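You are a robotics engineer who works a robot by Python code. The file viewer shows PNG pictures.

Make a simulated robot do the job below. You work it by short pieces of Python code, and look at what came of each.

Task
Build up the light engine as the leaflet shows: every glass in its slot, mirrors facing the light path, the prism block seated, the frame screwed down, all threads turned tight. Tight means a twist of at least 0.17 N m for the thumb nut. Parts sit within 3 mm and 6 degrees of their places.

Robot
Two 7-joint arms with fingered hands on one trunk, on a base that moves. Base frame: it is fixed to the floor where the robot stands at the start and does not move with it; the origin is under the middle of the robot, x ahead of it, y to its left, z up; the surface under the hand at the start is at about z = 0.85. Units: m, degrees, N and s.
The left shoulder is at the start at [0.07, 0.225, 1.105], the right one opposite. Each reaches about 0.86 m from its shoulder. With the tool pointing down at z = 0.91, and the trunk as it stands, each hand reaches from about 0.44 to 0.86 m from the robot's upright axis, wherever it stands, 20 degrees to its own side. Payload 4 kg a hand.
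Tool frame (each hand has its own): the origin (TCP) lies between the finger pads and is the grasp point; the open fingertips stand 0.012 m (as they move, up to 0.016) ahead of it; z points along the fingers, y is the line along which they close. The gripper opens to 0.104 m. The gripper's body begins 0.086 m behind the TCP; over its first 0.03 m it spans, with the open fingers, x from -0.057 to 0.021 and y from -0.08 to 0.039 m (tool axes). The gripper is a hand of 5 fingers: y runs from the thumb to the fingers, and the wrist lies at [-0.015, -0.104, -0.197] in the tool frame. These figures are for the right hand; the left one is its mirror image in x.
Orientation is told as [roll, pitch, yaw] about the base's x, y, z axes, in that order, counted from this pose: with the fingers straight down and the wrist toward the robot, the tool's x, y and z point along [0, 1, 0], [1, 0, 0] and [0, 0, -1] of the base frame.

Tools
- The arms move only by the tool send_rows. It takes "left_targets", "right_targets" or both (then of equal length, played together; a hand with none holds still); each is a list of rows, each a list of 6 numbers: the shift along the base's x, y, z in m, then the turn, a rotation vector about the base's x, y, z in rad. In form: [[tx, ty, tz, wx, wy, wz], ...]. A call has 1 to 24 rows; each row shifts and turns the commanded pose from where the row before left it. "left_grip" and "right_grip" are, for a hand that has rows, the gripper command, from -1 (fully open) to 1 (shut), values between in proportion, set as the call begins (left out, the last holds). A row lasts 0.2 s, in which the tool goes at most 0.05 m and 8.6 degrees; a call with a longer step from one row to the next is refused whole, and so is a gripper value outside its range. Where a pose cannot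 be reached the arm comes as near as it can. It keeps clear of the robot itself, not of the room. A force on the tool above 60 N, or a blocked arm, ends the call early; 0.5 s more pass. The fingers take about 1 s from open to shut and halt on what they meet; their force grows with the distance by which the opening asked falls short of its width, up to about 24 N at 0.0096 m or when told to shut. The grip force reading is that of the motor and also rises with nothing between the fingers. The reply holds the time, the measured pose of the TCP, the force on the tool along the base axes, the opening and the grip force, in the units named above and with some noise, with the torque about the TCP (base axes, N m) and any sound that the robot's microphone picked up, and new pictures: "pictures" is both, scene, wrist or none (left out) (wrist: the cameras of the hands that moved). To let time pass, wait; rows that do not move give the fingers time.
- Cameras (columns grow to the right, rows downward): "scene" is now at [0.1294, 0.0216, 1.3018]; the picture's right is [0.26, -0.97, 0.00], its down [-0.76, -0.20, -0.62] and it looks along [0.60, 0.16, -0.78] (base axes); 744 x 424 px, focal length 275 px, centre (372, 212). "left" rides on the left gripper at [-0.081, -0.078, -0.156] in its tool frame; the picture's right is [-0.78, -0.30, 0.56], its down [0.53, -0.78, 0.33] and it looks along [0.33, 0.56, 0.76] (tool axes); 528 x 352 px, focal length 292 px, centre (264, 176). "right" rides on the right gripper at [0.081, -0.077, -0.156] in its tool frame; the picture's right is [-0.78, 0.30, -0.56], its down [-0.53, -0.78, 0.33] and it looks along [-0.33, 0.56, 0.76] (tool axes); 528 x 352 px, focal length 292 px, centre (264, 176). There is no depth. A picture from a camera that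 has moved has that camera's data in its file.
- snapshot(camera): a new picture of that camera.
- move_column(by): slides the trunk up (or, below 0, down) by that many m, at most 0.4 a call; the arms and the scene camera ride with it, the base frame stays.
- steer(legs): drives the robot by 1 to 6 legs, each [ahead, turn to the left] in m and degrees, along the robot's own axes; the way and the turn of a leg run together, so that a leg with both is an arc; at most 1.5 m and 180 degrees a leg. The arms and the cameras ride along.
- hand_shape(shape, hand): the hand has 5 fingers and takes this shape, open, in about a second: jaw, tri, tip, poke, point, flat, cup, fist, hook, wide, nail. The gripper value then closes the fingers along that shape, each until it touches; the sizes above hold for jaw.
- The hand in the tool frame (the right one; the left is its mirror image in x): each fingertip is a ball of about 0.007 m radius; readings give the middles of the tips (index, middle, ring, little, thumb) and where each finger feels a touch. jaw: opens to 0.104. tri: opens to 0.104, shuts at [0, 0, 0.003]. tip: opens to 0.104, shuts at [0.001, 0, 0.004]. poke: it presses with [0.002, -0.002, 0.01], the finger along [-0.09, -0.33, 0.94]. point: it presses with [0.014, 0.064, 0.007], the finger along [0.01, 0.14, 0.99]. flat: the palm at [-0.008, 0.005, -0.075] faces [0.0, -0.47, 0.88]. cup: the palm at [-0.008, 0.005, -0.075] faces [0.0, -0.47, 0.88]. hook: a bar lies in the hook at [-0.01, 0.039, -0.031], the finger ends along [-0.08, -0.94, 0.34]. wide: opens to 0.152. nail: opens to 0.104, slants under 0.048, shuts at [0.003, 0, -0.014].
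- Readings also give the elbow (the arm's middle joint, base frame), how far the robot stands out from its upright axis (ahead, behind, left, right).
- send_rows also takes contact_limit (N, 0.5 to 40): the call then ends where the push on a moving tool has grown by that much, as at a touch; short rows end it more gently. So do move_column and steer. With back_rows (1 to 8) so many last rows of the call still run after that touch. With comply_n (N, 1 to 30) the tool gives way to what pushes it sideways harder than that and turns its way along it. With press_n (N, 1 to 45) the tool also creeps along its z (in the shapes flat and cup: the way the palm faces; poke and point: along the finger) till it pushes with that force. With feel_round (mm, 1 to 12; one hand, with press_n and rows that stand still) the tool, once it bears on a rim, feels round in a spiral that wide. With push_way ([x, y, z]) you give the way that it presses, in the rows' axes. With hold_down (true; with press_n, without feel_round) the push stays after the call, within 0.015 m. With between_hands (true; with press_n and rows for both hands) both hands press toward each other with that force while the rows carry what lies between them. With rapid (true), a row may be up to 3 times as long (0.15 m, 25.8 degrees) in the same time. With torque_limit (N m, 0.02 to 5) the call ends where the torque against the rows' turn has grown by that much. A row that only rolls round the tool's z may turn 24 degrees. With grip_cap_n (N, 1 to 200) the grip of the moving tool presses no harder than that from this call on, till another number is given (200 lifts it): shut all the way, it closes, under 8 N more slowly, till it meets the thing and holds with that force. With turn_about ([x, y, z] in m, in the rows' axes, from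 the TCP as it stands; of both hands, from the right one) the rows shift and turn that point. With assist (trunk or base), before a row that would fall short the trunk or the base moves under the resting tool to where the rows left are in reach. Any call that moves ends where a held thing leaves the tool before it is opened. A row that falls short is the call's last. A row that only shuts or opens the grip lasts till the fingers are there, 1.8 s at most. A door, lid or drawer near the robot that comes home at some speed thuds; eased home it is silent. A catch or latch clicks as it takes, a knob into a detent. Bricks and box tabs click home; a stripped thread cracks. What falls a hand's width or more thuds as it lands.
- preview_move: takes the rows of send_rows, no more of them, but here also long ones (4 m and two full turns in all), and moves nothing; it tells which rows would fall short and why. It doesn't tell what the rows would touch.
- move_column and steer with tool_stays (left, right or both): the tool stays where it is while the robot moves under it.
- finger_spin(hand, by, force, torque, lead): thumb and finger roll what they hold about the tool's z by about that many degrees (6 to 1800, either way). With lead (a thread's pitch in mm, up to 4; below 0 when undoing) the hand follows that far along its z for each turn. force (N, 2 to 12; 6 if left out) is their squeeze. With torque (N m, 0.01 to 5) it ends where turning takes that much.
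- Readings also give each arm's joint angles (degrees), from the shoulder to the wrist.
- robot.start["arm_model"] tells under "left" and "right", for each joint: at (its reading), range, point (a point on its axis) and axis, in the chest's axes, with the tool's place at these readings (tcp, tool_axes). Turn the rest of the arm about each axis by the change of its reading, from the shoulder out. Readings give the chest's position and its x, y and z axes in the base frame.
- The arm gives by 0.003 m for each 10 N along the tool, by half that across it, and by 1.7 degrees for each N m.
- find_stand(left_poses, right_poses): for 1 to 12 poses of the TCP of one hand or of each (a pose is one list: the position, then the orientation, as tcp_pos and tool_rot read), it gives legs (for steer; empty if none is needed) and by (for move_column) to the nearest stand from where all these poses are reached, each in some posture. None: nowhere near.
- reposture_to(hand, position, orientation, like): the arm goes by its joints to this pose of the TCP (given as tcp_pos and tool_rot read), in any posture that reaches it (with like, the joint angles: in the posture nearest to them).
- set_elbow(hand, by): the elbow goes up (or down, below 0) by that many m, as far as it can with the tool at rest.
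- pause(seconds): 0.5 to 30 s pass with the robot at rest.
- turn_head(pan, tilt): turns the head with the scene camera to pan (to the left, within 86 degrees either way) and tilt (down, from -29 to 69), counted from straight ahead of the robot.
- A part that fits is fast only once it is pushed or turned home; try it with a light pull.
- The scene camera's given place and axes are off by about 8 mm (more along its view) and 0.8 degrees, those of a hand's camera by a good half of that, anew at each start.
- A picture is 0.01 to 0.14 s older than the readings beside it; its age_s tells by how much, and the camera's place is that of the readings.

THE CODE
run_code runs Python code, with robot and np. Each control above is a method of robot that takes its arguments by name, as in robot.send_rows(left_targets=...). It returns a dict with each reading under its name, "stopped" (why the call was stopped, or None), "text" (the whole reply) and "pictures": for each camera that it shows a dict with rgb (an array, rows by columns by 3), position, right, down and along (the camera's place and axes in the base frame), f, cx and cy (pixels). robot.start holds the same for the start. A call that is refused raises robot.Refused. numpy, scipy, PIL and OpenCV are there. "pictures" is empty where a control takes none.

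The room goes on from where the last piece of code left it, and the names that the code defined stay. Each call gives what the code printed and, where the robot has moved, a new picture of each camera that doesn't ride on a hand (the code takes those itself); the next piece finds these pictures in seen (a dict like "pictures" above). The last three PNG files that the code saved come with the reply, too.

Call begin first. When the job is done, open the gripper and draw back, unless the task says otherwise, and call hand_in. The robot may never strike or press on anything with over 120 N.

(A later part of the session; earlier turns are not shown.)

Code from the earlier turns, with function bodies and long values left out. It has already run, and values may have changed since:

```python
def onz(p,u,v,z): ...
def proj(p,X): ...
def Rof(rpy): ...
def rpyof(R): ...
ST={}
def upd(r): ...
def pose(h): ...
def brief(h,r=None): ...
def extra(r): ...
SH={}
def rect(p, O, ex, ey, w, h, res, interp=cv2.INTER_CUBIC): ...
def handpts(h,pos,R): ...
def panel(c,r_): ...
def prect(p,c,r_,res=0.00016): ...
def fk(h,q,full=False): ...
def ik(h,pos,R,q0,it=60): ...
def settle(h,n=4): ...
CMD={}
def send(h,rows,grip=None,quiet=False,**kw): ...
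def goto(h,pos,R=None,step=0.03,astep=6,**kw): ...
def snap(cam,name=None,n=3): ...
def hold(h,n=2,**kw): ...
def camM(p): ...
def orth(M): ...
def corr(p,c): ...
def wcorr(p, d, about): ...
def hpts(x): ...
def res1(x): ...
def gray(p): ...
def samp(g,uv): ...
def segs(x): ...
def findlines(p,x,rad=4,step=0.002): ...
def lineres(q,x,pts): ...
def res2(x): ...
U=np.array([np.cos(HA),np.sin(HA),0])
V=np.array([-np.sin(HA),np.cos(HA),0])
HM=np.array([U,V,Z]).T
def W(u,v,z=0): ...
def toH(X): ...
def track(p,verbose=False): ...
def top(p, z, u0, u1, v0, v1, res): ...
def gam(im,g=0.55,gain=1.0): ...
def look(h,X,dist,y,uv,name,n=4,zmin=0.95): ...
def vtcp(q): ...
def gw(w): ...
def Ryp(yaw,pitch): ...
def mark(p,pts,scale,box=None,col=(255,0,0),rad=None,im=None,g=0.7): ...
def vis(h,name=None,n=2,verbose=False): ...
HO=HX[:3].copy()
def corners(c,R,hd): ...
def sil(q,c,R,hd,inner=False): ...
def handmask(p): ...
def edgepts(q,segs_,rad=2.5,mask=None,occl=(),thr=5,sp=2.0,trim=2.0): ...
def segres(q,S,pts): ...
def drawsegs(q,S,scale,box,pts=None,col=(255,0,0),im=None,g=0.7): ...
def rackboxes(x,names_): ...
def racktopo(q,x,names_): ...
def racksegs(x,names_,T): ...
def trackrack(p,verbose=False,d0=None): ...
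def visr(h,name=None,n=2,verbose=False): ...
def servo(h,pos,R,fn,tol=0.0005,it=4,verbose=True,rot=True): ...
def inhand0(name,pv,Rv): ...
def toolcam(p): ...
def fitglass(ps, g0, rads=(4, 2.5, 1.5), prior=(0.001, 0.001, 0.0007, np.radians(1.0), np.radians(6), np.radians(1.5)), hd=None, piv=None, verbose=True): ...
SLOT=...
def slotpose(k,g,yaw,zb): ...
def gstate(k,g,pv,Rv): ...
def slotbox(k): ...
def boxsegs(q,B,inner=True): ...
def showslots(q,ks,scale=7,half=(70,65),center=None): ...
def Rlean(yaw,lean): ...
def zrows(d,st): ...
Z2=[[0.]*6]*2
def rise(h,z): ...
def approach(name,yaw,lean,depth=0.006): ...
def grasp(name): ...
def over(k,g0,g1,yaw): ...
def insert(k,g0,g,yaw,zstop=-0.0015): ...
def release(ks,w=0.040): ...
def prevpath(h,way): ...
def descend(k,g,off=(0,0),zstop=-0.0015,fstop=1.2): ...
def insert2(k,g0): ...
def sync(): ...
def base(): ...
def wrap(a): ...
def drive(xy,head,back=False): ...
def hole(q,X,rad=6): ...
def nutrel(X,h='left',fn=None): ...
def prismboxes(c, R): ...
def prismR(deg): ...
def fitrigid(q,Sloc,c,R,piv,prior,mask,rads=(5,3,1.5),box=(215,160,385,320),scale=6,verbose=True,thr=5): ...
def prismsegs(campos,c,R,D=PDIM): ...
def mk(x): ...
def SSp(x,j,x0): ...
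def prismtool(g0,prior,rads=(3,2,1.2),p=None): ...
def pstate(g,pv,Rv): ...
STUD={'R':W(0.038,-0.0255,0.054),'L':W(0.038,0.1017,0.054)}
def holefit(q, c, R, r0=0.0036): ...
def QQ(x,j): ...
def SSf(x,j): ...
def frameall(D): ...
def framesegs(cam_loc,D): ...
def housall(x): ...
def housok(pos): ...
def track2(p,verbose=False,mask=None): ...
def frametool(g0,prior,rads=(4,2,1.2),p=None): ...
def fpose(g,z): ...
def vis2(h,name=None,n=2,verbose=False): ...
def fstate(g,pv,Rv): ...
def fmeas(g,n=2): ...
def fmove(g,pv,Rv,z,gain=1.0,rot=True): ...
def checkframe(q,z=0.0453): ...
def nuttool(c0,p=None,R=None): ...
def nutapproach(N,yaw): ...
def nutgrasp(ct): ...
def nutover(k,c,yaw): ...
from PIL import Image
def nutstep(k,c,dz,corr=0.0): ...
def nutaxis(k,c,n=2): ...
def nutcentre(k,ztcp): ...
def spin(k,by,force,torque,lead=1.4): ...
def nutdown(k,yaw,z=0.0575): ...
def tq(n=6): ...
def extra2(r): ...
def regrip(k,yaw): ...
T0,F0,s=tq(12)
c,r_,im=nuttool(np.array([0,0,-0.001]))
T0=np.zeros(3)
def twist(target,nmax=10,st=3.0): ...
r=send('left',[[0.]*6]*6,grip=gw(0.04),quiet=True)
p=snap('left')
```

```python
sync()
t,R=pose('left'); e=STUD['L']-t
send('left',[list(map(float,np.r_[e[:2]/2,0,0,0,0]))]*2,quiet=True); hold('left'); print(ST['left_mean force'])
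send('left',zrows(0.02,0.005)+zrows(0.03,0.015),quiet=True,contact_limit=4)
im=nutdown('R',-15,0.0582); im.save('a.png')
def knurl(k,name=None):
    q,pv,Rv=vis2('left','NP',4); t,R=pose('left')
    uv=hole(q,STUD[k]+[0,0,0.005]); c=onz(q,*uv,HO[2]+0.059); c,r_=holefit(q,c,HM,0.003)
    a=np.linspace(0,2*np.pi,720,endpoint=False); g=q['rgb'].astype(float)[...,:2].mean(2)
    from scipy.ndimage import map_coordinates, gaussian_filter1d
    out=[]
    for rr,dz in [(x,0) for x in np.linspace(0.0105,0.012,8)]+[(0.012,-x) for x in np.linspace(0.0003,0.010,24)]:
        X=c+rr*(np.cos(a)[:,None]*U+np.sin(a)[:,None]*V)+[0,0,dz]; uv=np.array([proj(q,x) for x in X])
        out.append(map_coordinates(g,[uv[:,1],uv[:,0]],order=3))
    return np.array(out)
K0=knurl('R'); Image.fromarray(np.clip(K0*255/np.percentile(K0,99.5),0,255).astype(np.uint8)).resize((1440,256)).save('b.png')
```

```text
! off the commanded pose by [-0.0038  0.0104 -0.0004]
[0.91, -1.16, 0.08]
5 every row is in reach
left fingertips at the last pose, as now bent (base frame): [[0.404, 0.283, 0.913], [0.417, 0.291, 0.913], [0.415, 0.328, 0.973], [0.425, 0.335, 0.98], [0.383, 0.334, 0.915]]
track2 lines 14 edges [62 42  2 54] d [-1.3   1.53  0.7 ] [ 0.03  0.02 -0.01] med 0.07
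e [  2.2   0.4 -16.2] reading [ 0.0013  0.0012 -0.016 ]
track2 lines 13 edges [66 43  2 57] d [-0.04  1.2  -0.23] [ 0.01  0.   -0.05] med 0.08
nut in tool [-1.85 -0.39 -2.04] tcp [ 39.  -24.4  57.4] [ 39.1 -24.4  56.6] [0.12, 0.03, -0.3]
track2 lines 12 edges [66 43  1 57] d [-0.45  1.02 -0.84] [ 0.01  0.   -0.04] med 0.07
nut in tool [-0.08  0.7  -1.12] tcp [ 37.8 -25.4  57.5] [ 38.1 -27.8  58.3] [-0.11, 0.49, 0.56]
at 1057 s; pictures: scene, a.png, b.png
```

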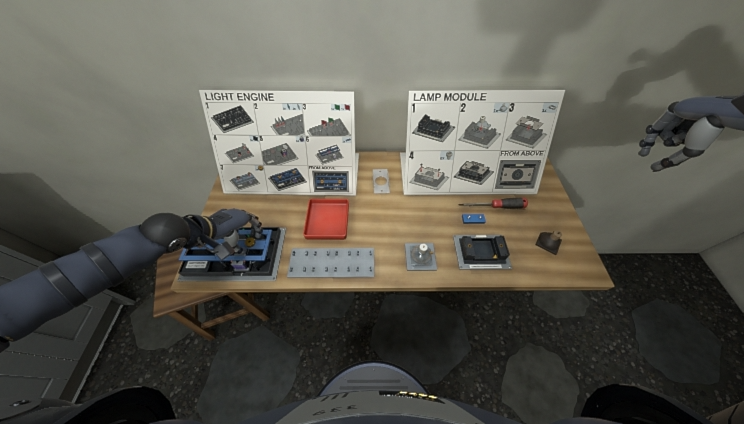

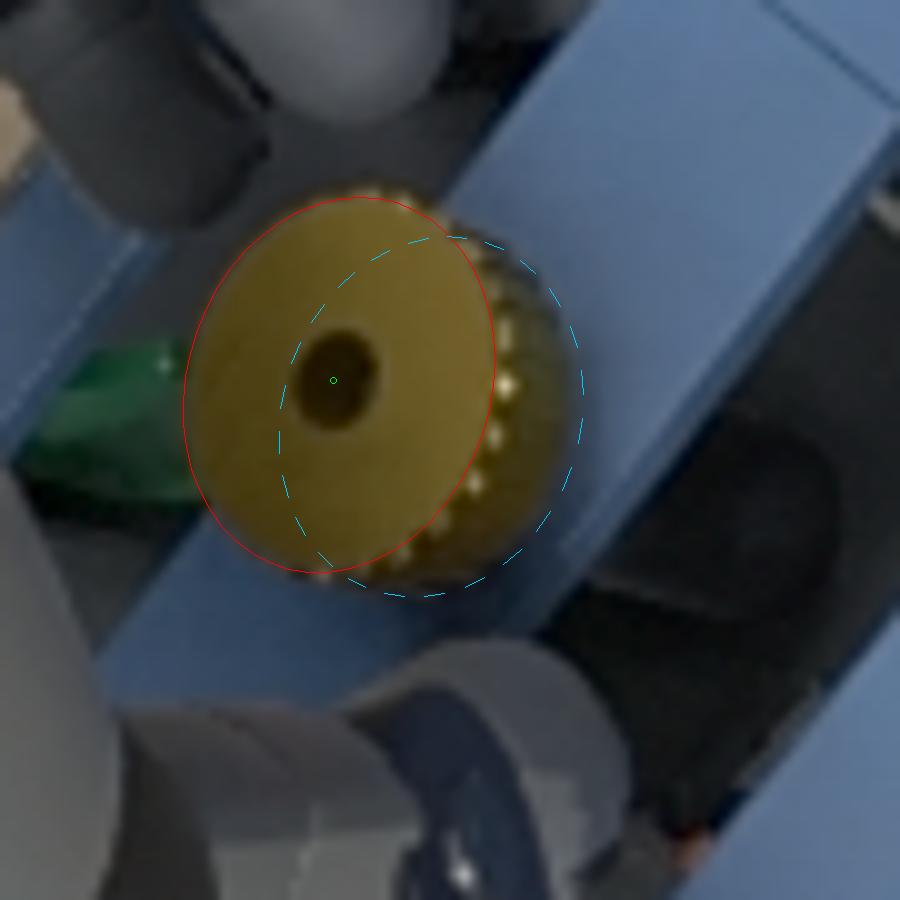

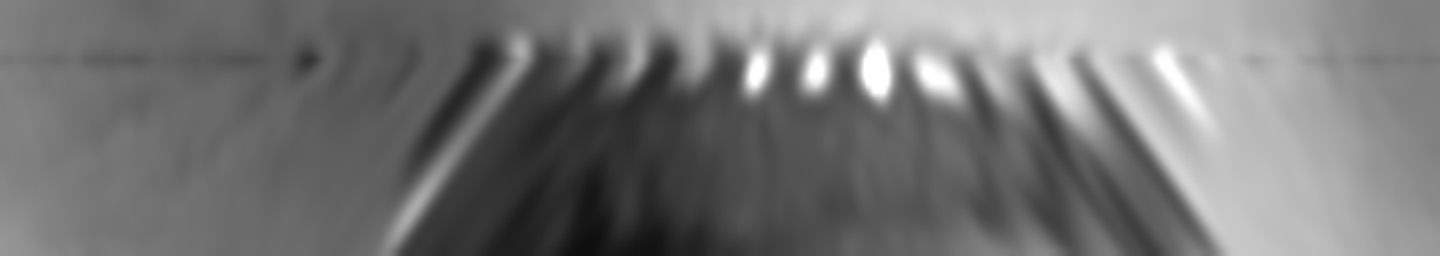

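```python
def phase(K):
    a=np.arange(720)*0.5; s=K[6:11].mean(0); from scipy.ndimage import gaussian_filter1d
    s=s-gaussian_filter1d(s,20,mode='wrap'); pk=a[np.argmax(gaussian_filter1d(s**2,40,mode='wrap'))]
    w=np.exp(-0.5*((a-205)/25)**2); z=np.sum(w*s*np.exp(1j*np.radians(a)*24))
    return round(float(np.degrees(np.angle(z))/24%15),1)
print('phase',phase(K0))
r=send('left',[[0.]*6]*8,grip=1,grip_cap_n=200,quiet=True); print(ST['left_grip_width'],ST['left_finger_force'],r.get('left_touch'),ST['left_mean force'])
def twist(target,nmax=10,st=3.0,n=3):
    for i in range(nmax):
        r=send('left',[[0,0,0,0,0,-np.radians(st/2)]]*2,quiet=True,torque_limit=0.25); extra2(r); Te=ST['left_wrist_torque'][2]
        T1,F1,s=tq(n); print(ST['left_tool_rot'],'Tend',Te,'T',(T1-T0).round(3),'F',F1.round(1),ST['left_grip_width'],'thumb x',ST['left_fingertips'][4][0],[None if t is None else (np.array(t)*1000).round().tolist() for t in (ST['left_touch'][0],ST['left_touch'][1],ST['left_touch'][4])])
        if T1[2]-T0[2]>target or np.linalg.norm(F1)>5: break
twist(0.165,9,5.0)
```

```text
phase 8.8
0.0154 23.7 [[-0.0085, 0.0127, 0.0045], [0.0058, 0.0105, 0.003], None, None, [-0.0013, -0.0123, 0.003]] [-0.46, 1.2, -0.19]
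[0.2, 0.4, -19.7] Tend 0.06 T [ 0.017 -0.003  0.023] F [-0.5  3.3  0.3] 0.0153 thumb x -0.0012 [[-8.0, 12.0, 4.0], [7.0, 10.0, 3.0], [-2.0, -12.0, 3.0]]
[0.1, -0.1, -24.6] Tend 0.06 T [ 0.033 -0.007  0.067] F [ 2.2  4.1 -0.5] 0.0148 thumb x -0.0018 [[-7.0, 12.0, 4.0], [6.0, 10.0, 4.0], [-2.0, -12.0, 3.0]]
[0.3, -0.1, -29.4] Tend 0.1 T [0.027 0.007 0.113] F [-0.3  3.1 -0.3] 0.0148 thumb x -0.0018 [[-7.0, 10.0, 3.0], [8.0, 10.0, 3.0], [-2.0, -12.0, 3.0]]
[0.1, 0.1, -34.9] Tend 0.14 T [ 0.01 -0.02  0.12] F [-0.9  2.1  0.2] 0.0148 thumb x -0.0009 [[-7.0, 11.0, 3.0], [7.0, 10.0, 4.0], [-1.0, -12.0, 3.0]]
[0.1, -0.1, -39.5] Tend 0.17 T [ 0.003 -0.02   0.13 ] F [1.3 2.5 0.4] 0.0147 thumb x 0.0004 [[-6.0, 11.0, 3.0], [7.0, 10.0, 4.0], [-0.0, -12.0, 3.0]]
[0.0, 0.1, -44.7] Tend 0.15 T [ 0.007 -0.04   0.16 ] F [2.1 0.6 0.5] 0.0147 thumb x -0.0004 [[-6.0, 10.0, 3.0], [7.0, 10.0, 4.0], [0.0, -12.0, 4.0]]
[0.2, 0.1, -49.6] Tend 0.19 T [ 0.01  -0.013  0.157] F [1.8 3.2 1.2] 0.0147 thumb x 0.0001 [[-6.0, 10.0, 3.0], [6.0, 10.0, 4.0], [-0.0, -12.0, 3.0]]
[0.3, 0.2, -54.4] Tend 0.19 T [-0.013 -0.033  0.18 ] F [1.4 2.3 0.8] 0.0147 thumb x 0.0001 [[-6.0, 10.0, 3.0], [7.0, 11.0, 4.0], [-0.0, -12.0, 2.0]]
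at 1073 s; pictures: scene
```

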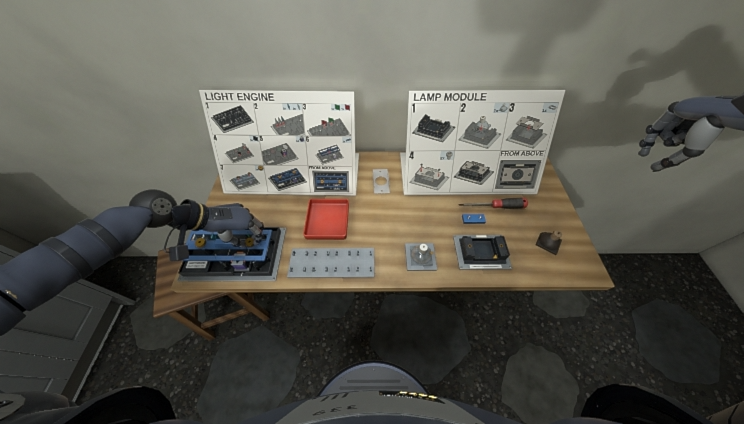

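```python
def back(k,yaw,off=(0,0.0003),ease=True):
    if ease: send('left',[[0,0,0,0,0,np.radians(1.5)]]*2,grip=gw(0.036),quiet=True)
    send('left',[[0.]*6]*4,grip=gw(0.036),quiet=True)
    goto('left',CMD['left'][0],Rof([0,0,yaw]),astep=5,quiet=True); hold('left')
    for i in range(4):
        q,pv,Rv=vis2('left','NP',3); t,R=pose('left')
        zt=-(HO[2]+0.059-0.5*(pv[2]+t[2]))
        c,r_,im=nuttool(np.array([0,0,zt]),SH['NP'])
        e=Rv@np.r_[c[:2]-off,0]
        if np.hypot(*e[:2])<0.0007 or i==3: break
        send('left',[list(map(float,np.r_[0.7*e[:2],0,0,0,0]))]+Z2,quiet=True)
    print('nut in tool',(c*1000).round(2),'tcp',(toH(pv)*1000).round(1),ST['left_mean force'],'phase',phase(knurl(k)))
def stroke(deg,n=4,lim=0.25):
    r=send('left',[[0.]*6]*5,grip=1,grip_cap_n=200,quiet=True); print('grip',ST['left_grip_width'],ST['left_finger_force'],ST['left_mean force'],'thumb x',ST['left_fingertips'][4][0])
    r=send('left',[[0,0,0,0,0,-np.radians(deg/n)]]*n,quiet=True,torque_limit=lim); extra2(r); Ts=[ST['left_wrist_torque'][2]]
    for i in range(3):
        r=upd(robot.send_rows(left_targets=[[0.]*6])); extra2(r); Ts.append(ST['left_wrist_torque'][2])
    print(ST['left_tool_rot'],'Tz',Ts,'mean',np.mean(Ts).round(3),'F',ST['left_mean force'],ST['left_grip_width'],'thumb x',ST['left_fingertips'][4][0])
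back('R',-20,(-0.001,0.0003)); stroke(14); back('R',-20,(-0.001,0.0003))
```

```text
nut in tool [-0.58  0.73 -1.67] tcp [ 37.4 -25.1  57.6] [0.47, -0.08, 0.56] phase 1.0
grip 0.0161 24.4 [-0.66, 0.08, 0.08] thumb x 0.0002
[0.0, 0.1, -33.8] Tz [0.1, 0.12, 0.12, 0.18] mean 0.13 F [-0.52, 2.47, -0.37] 0.0151 thumb x -0.0036
nut in tool [-1.4   0.17 -2.07] tcp [ 38.3 -24.6  57.4] [-0.3, 0.49, 0.05] phase 14.7
at 1087 s; pictures: scene
```

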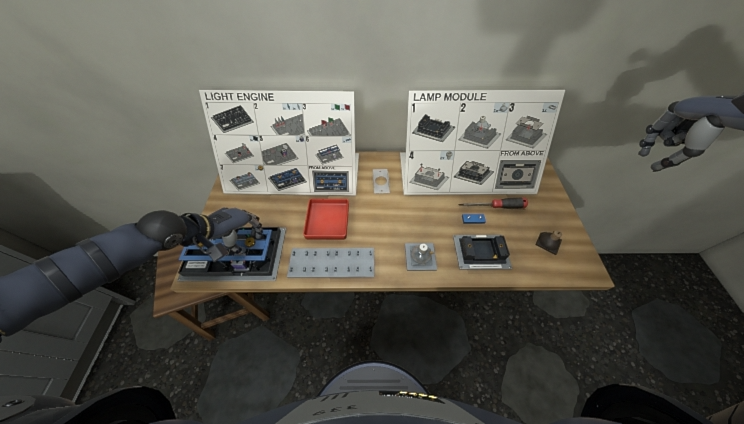

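```python
def twist2(target,nmax=12,st=4.0,n=2):
    r=send('left',[[0.]*6]*5,grip=1,grip_cap_n=200,quiet=True); print('grip',ST['left_grip_width'],ST['left_finger_force'],ST['left_mean force'],'thumb x',ST['left_fingertips'][4][0])
    H=[]
    for i in range(nmax):
        r=send('left',[[0,0,0,0,0,-np.radians(st)]],quiet=True,torque_limit=0.28); extra2(r); Ts=[ST['left_wrist_torque'][2]]; tx=[ST['left_fingertips'][4][0]]
        for j in range(n):
            r=upd(robot.send_rows(left_targets=[[0.]*6])); extra2(r); Ts.append(ST['left_wrist_torque'][2]); tx.append(ST['left_fingertips'][4][0])
        F=np.array(ST['left_ft_force']); H.append(np.mean(Ts))
        print(ST['left_tool_rot'][2],'Tz',Ts,np.mean(Ts).round(3),'F',F,ST['left_grip_width'],'thumb x',np.mean(tx).round(4))
        if np.mean(H[-2:])>target or np.linalg.norm(F)>6 or np.mean(tx)>0.0008 or ST['left_grip_width']<0.012: break
twist2(0.235); back('R',-20,(-0.001,0.0003))
```

```text
grip 0.0132 20.3 [0.11, -0.64, 0.02] thumb x 0.0009
-23.5 Tz [0.03, 0.02, 0.06] 0.037 F [ 0.4 -1.2 -0.3] 0.0123 thumb x 0.0
-27.6 Tz [0.07, 0.09, 0.1] 0.087 F [ 1.6  0.  -0.3] 0.0122 thumb x -0.0015
-31.3 Tz [0.19, 0.21, 0.17] 0.19 F [2.4 0.  0.1] 0.0123 thumb x -0.0016
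-35.5 Tz [0.22, 0.24, 0.24] 0.233 F [2.8 0.4 0.6] 0.0118 thumb x -0.0011
nut in tool [-0.76  0.55 -1.31] tcp [ 37.9 -24.9  57.6] [-0.1, 0.02, 0.17] phase 7.4
at 1100 s; pictures: scene
```

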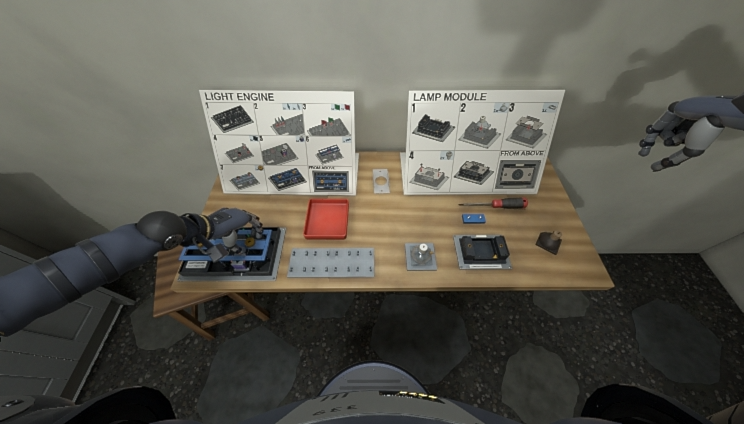

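```python
send('left',zrows(0.02,0.005)+zrows(0.03,0.015),quiet=True,contact_limit=4)
im=nutdown('L',-20,0.0582)
back('L',-20,(-0.001,0.0003),ease=False)
twist2(0.228,7); back('L',-20,(-0.001,0.0003))
```

```text
5 every row is in reach
left fingertips at the last pose, as now bent (base frame): [[0.382, 0.409, 0.913], [0.398, 0.417, 0.913], [0.399, 0.453, 0.973], [0.408, 0.458, 0.979], [0.368, 0.459, 0.914]]
track2 lines 18 edges [87  0 18] d [1.63 0.13 0.44] [ 0.02 -0.02 -0.13] med 0.11
e [  3.9  -0.8 -14.5] reading [ 0.0043  0.0007 -0.0144]
track2 lines 20 edges [81  1 15] d [0.8  1.62 0.39] [ 0.01 -0.   -0.13] med 0.15
nut in tool [-0.01 -1.76 -1.59] tcp [ 39.5 101.   57.3] [40.  99.9 57.5] [-0.03, 0.03, -0.02]
track2 lines 20 edges [85  1 18] d [-0.53  0.41  0.74] [ 0.    0.   -0.13] med 0.11
nut in tool [ 0.69  0.43 -1.48] tcp [ 37.5 101.4  57.1] [ 37.  101.2  58. ] [-0.06, -0.24, -0.14]
track2 lines 20 edges [85  1 20] d [ 0.92  1.02 -0.38] [ 0.02 -0.   -0.12] med 0.13
nut in tool [-0.77  0.65 -1.94] tcp [ 37.7 102.8  56.8] [ 37.9 102.4  57.3] [-0.38, 0.14, -0.22]
track2 lines 20 edges [84  1 13] d [0.45 0.28 0.05] [ 0.01 -0.01 -0.1 ] med 0.09
nut in tool [-0.45  0.51 -1.24] tcp [ 37.8 102.4  57.9] [ 37.5 100.7  57.6] [0.07, -0.24, -0.01]
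nut in tool [-0.63  0.55 -1.16] tcp [ 37.9 102.5  58. ] [-0.42, -0.12, 0.35] phase 12.9
grip 0.0153 24.3 [-0.5, 0.22, 0.01] thumb x 0.0
-23.7 Tz [0.0, 0.05, 0.02] 0.023 F [-0.4  2.4  0.6] 0.0155 thumb x -0.001
-27.9 Tz [0.07, 0.07, 0.08] 0.073 F [-1.   3.6  0.5] 0.0156 thumb x -0.0016
-31.5 Tz [0.17, 0.14, 0.13] 0.147 F [-1.4  3.6  0. ] 0.0155 thumb x -0.0016
-35.4 Tz [0.24, 0.17, 0.23] 0.213 F [-1.8  2.7  1.3] 0.0154 thumb x -0.0016
-39.4 Tz [0.23, 0.28, 0.22] 0.243 F [-0.8  3.2  0.7] 0.015 thumb x -0.0013
nut in tool [-0.44  0.09 -1.21] tcp [ 38.4 102.3  57.5] [0.01, -0.03, 0.29] phase 9.3
at 1124 s; pictures: scene
```

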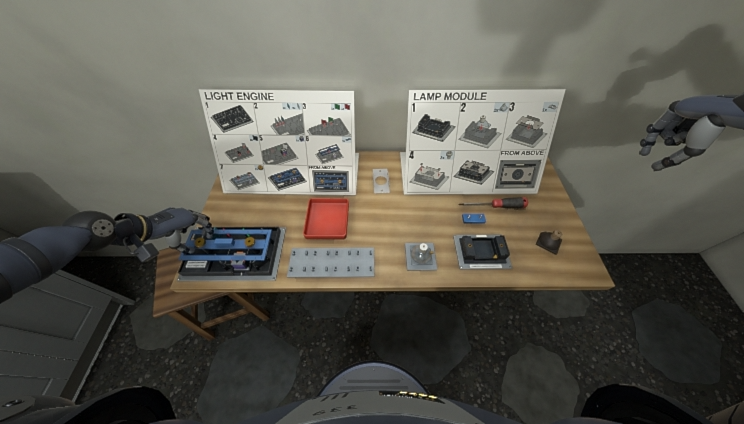

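```python
send('left',zrows(0.02,0.005)+zrows(0.03,0.015),quiet=True,contact_limit=4)
im=nutdown('R',-20,0.0582)
back('R',-20,(-0.001,0.0003),ease=False)
twist2(0.205,6); back('R',-20,(-0.001,0.0003))
```

```text
5 every row is in reach
left fingertips at the last pose, as now bent (base frame): [[0.399, 0.284, 0.913], [0.416, 0.291, 0.914], [0.416, 0.327, 0.973], [0.427, 0.333, 0.979], [0.386, 0.334, 0.914]]
track2 lines 14 edges [60 45  1 50] d [ 0.17 -0.13  1.51] [ 0.02 -0.   -0.12] med 0.1
e [  4.5   0.6 -14.6] reading [ 0.0038  0.0012 -0.0144]
track2 lines 13 edges [65 44  2 56] d [0.75 0.58 0.94] [ 0.02  0.   -0.04] med 0.07
nut in tool [-0.64 -1.26 -1.97] tcp [ 39.3 -25.9  57.3] [ 39.6 -26.8  56.8] [-0.22, -0.1, -0.21]
track2 lines 14 edges [64 45  2 55] d [ 0.39 -0.2   0.65] [-0.    0.   -0.04] med 0.08
nut in tool [-1.2   0.04 -1.95] tcp [ 38.5 -24.8  57.2] [ 39.3 -25.1  56.9] [0.08, -0.01, -0.37]
track2 lines 14 edges [64 45  0 56] d [-1.11  0.59  1.22] [ 0.02  0.01 -0.03] med 0.07
nut in tool [-0.09  0.21 -2.28] tcp [ 37.5 -25.8  57.3] [ 37.4 -26.2  56.2] [0.19, 0.1, 0.49]
nut in tool [-0.98  0.56 -1.54] tcp [ 37.7 -24.9  57.9] [-0.07, 0.26, -0.24] phase 7.2
grip 0.0189 17.0 [0.18, 0.23, 0.15] thumb x 0.0001
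-23.6 Tz [0.02, 0.02, -0.03] 0.003 F [-0.5 -0.1  1. ] 0.0189 thumb x -0.001
-27.6 Tz [0.05, 0.02, 0.0] 0.023 F [0.7 0.8 0.3] 0.0192 thumb x -0.002
-31.8 Tz [0.06, 0.05, 0.02] 0.043 F [-0.8  1.5  0.9] 0.0163 thumb x -0.0021
-35.7 Tz [0.11, 0.1, 0.14] 0.117 F [-0.7  1.3  1.5] 0.0152 thumb x -0.0023
-39.5 Tz [0.24, 0.23, 0.22] 0.23 F [-1.5  1.9  2.6] 0.0152 thumb x -0.0023
-43.3 Tz [0.26, 0.21, 0.21] 0.227 F [0.4 2.8 2. ] 0.0154 thumb x -0.0002
nut in tool [-0.49  0.04 -1.17] tcp [ 38.4 -25.3  57.7] [-0.33, -0.32, 0.04] phase 0.0
at 1150 s; pictures: scene
```

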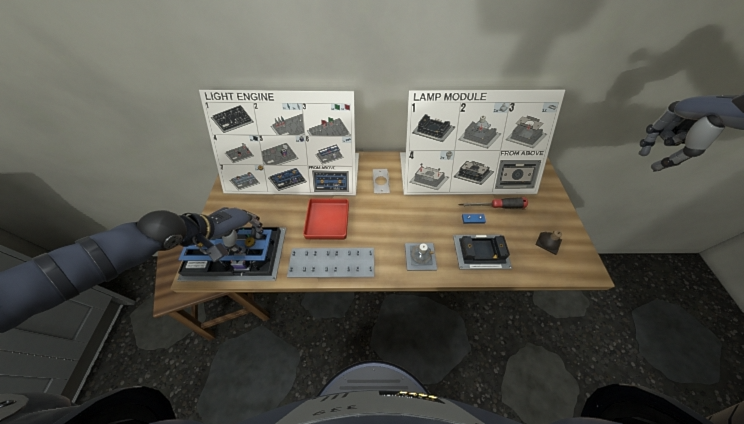

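```python
send('left',zrows(0.02,0.005)+zrows(0.06,0.015),quiet=True,contact_limit=4)
p=look('left',W(0.04,0.03,0.03),0.28,-55,(400,190),'O4'); q=track2(p,True); im=checkframe(q)
print(SLOT)
Image.fromarray(gam(p['rgb'],0.7).astype(np.uint8)).crop((290,30,528,352)).resize((952,1288),Image.LANCZOS).save('a.png')
```

```text
track2 lines 23 edges [48  0 74 11 17 38] d [1.46 0.12 0.73] [-0.03 -0.01 -0.06] med 0.11
fit d [-0.6   0.96  0.98] [ 0.12  0.24 -0.29] n [156  30  48  58 174  68] med 0.13
frame centre [37.54 39.14 46.28] [ 0.15  0.22 -0.29]
{'s1': (0.0758, 0.1357, 0), 's2': (0.0758, 0.1118, 0), 's3': (0.0758, 0.0878, 0), 'red': (0.0758, 0.0519, 45), 'green': (0.0758, 0, 45), 'M1': (0.0758, -0.0519, 45), 'M2': (0, -0.0519, -45), 'M3': (0, 0.0519, 45)}
at 1156 s; pictures: scene, a.png
```

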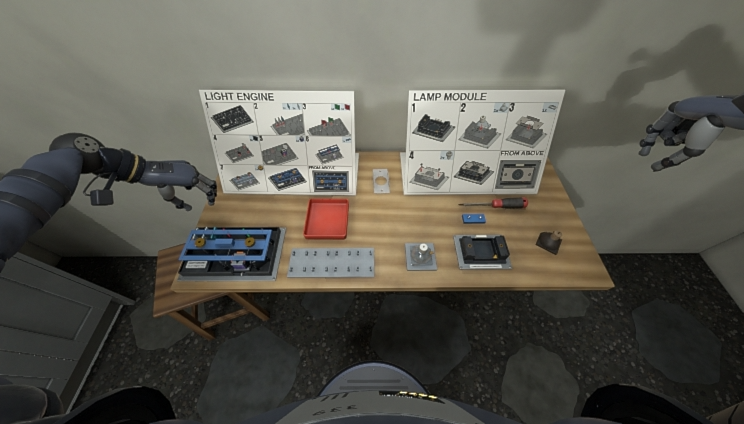

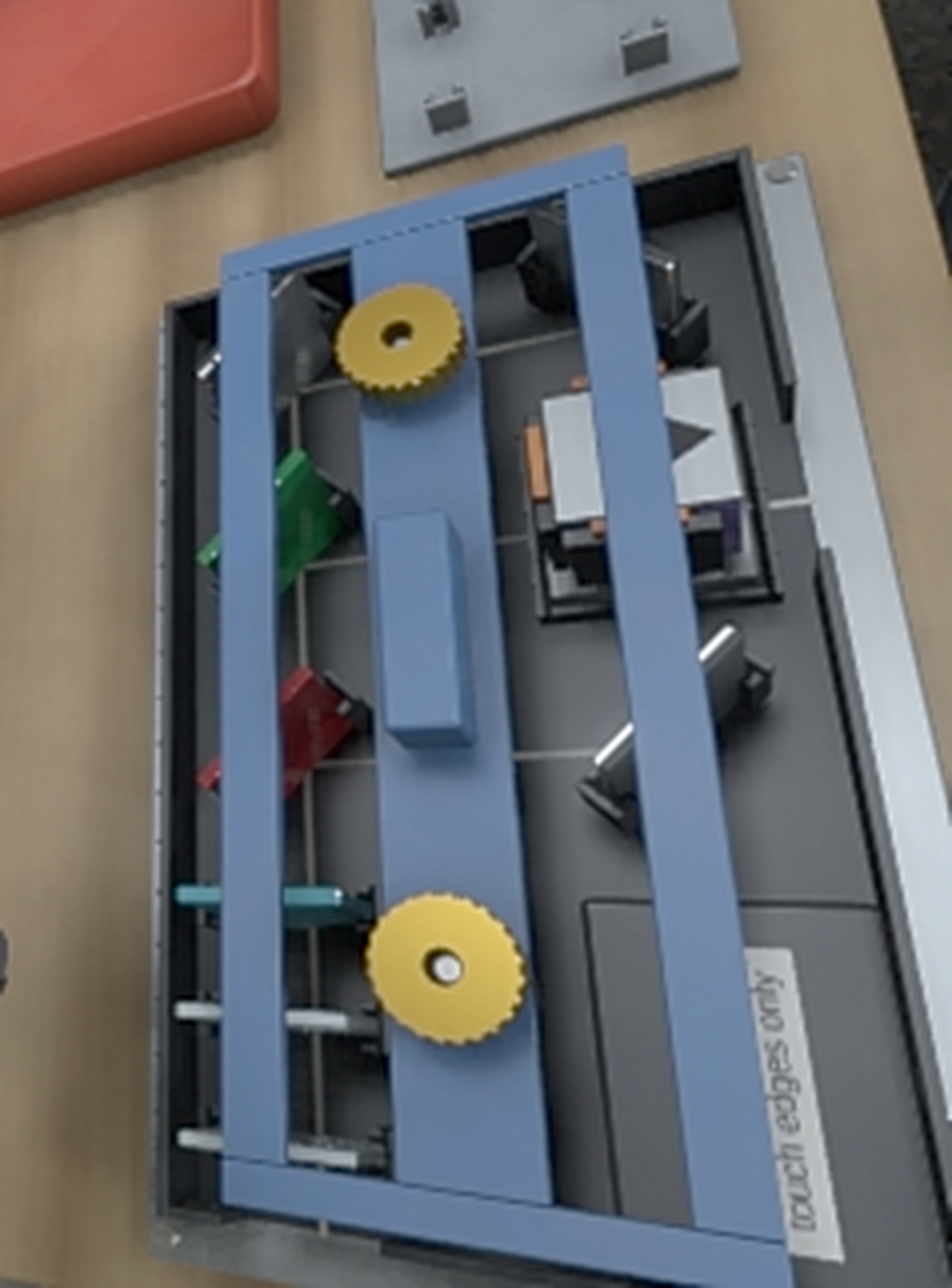

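```python
S=[]
for k in SLOT: S+=boxsegs(q,slotbox(k),inner=False)
im=drawsegs(q,S,4,np.array((290,30,528,352))); im.save('a.png')
p2=look('left',W(0.04,0.03,0.03),0.27,-15,(400,170),'O5'); q2=track2(p2,True)
Image.fromarray(gam(p2['rgb'],0.7).astype(np.uint8)).resize((1584,1056),Image.LANCZOS).save('b.png')
```

```text
track2 lines 20 edges [17 57 73  1] d [ 1.56  0.76 -0.09] [-0.03 -0.01  0.03] med 0.11
at 1158 s; pictures: scene, a.png, b.png
```

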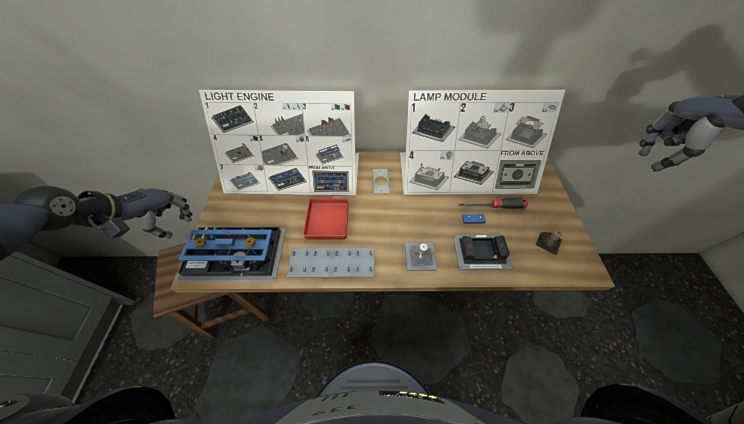

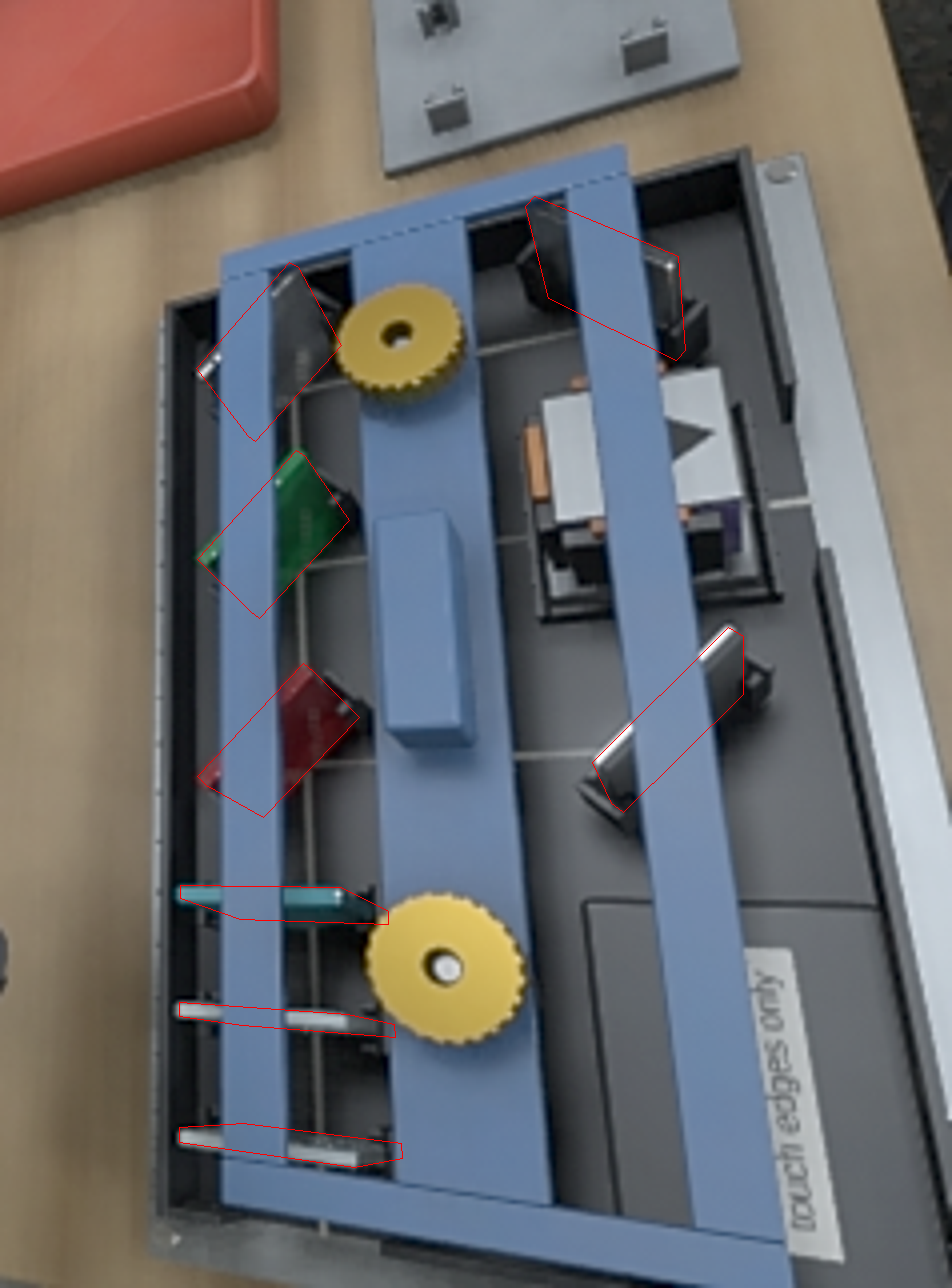

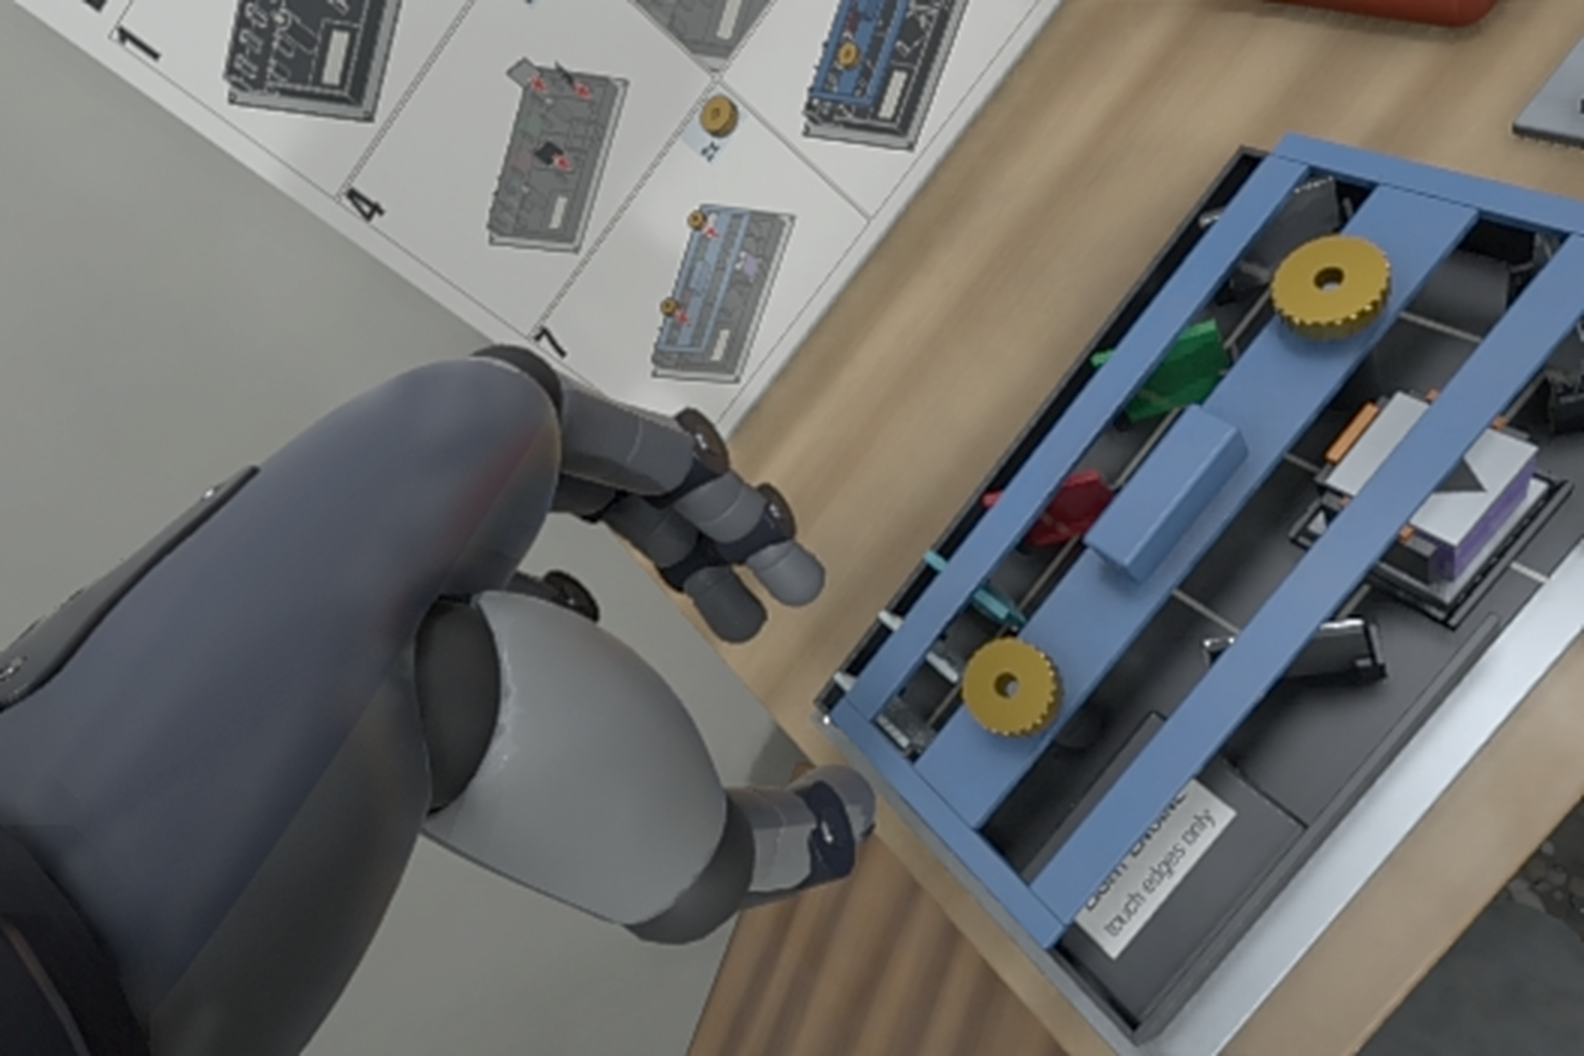

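```python
sync(); t,R=CMD['left']; print(t,rpyof(R))
tgt=np.array([t[0]-0.02,t[1]+0.03,1.14])
r=prevpath('left',[(tgt,R)])
if 'every row' in r['text']:
    goto('left',tgt,R,step=0.02,grip=-1,contact_limit=8)
r=send('right',[[0.]*6]*5,grip=-1,quiet=True); brief('right',r)
r=upd(robot.pause(seconds=1.0)); extra(r)
p=snap('scene','END',3); Image.fromarray(p['rgb']).crop((130,70,640,330)).resize((1530,780),Image.LANCZOS).save('a.png')
Image.fromarray(robot.start['pictures']['scene']['rgb']).resize((1488,848),Image.LANCZOS).save('b.png')
```

```text
[0.3871 0.4613 0.9807] [ -0.2   0.1 -14.9]
2 every row is in reach
left fingertips at the last pose, as now bent (base frame): [[0.389, 0.477, 1.136], [0.394, 0.494, 1.136], [0.367, 0.517, 1.196], [0.369, 0.528, 1.202], [0.342, 0.498, 1.137]]
   | left joints allow a turn about the tool's z of: [150.0, -110.0]
left t=1165.2 p=[0.3676 0.4919 1.1403] rot=[-0.2, 0.1, -15.0] F=[0.7, 0.0, 0.1] T=[-0.01, 0.04, 0.02] w=0.1003 gf=0.1
right t=1171.1 p=[ 0.5177 -0.4795  1.2027] rot=[-0.2, 0.4, 10.0] F=[-0.5, -0.5, -0.3] T=[0.03, -0.02, -0.01] w=0.095 gf=0.0
   | left_mean force: [0.0, -0.18, 0.15]
   | right_mean force: [-0.05, 0.04, -0.2]
at 1174 s; pictures: scene, a.png, b.png
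```

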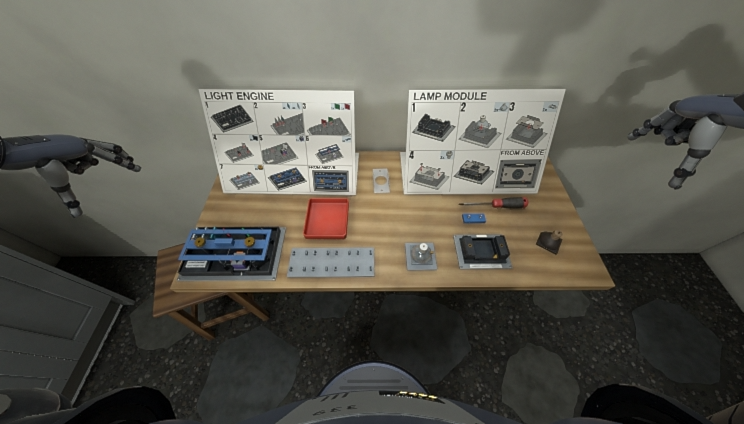

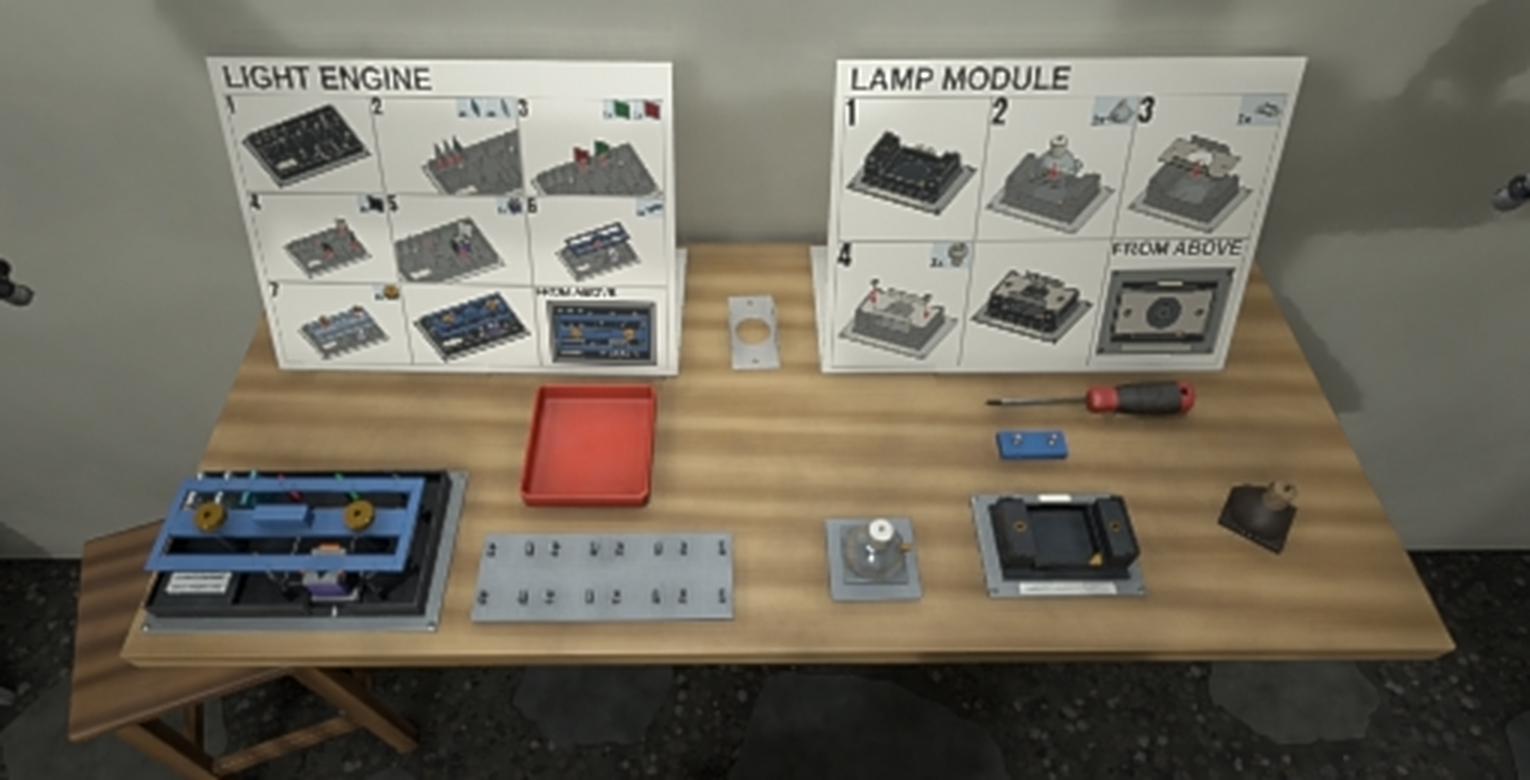

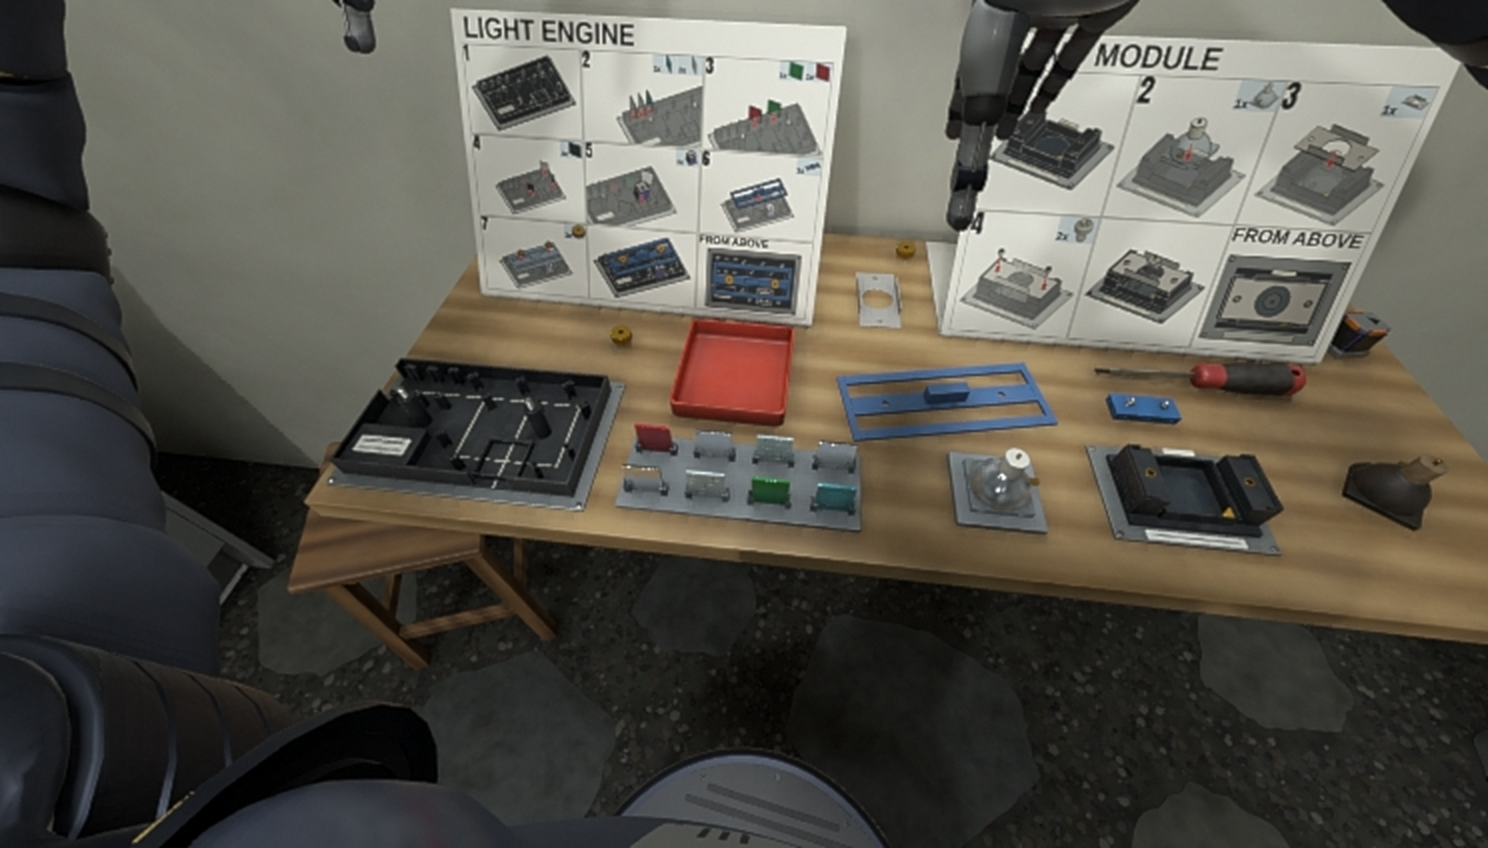

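Request:
hand_in()

```text
Handed in.
```

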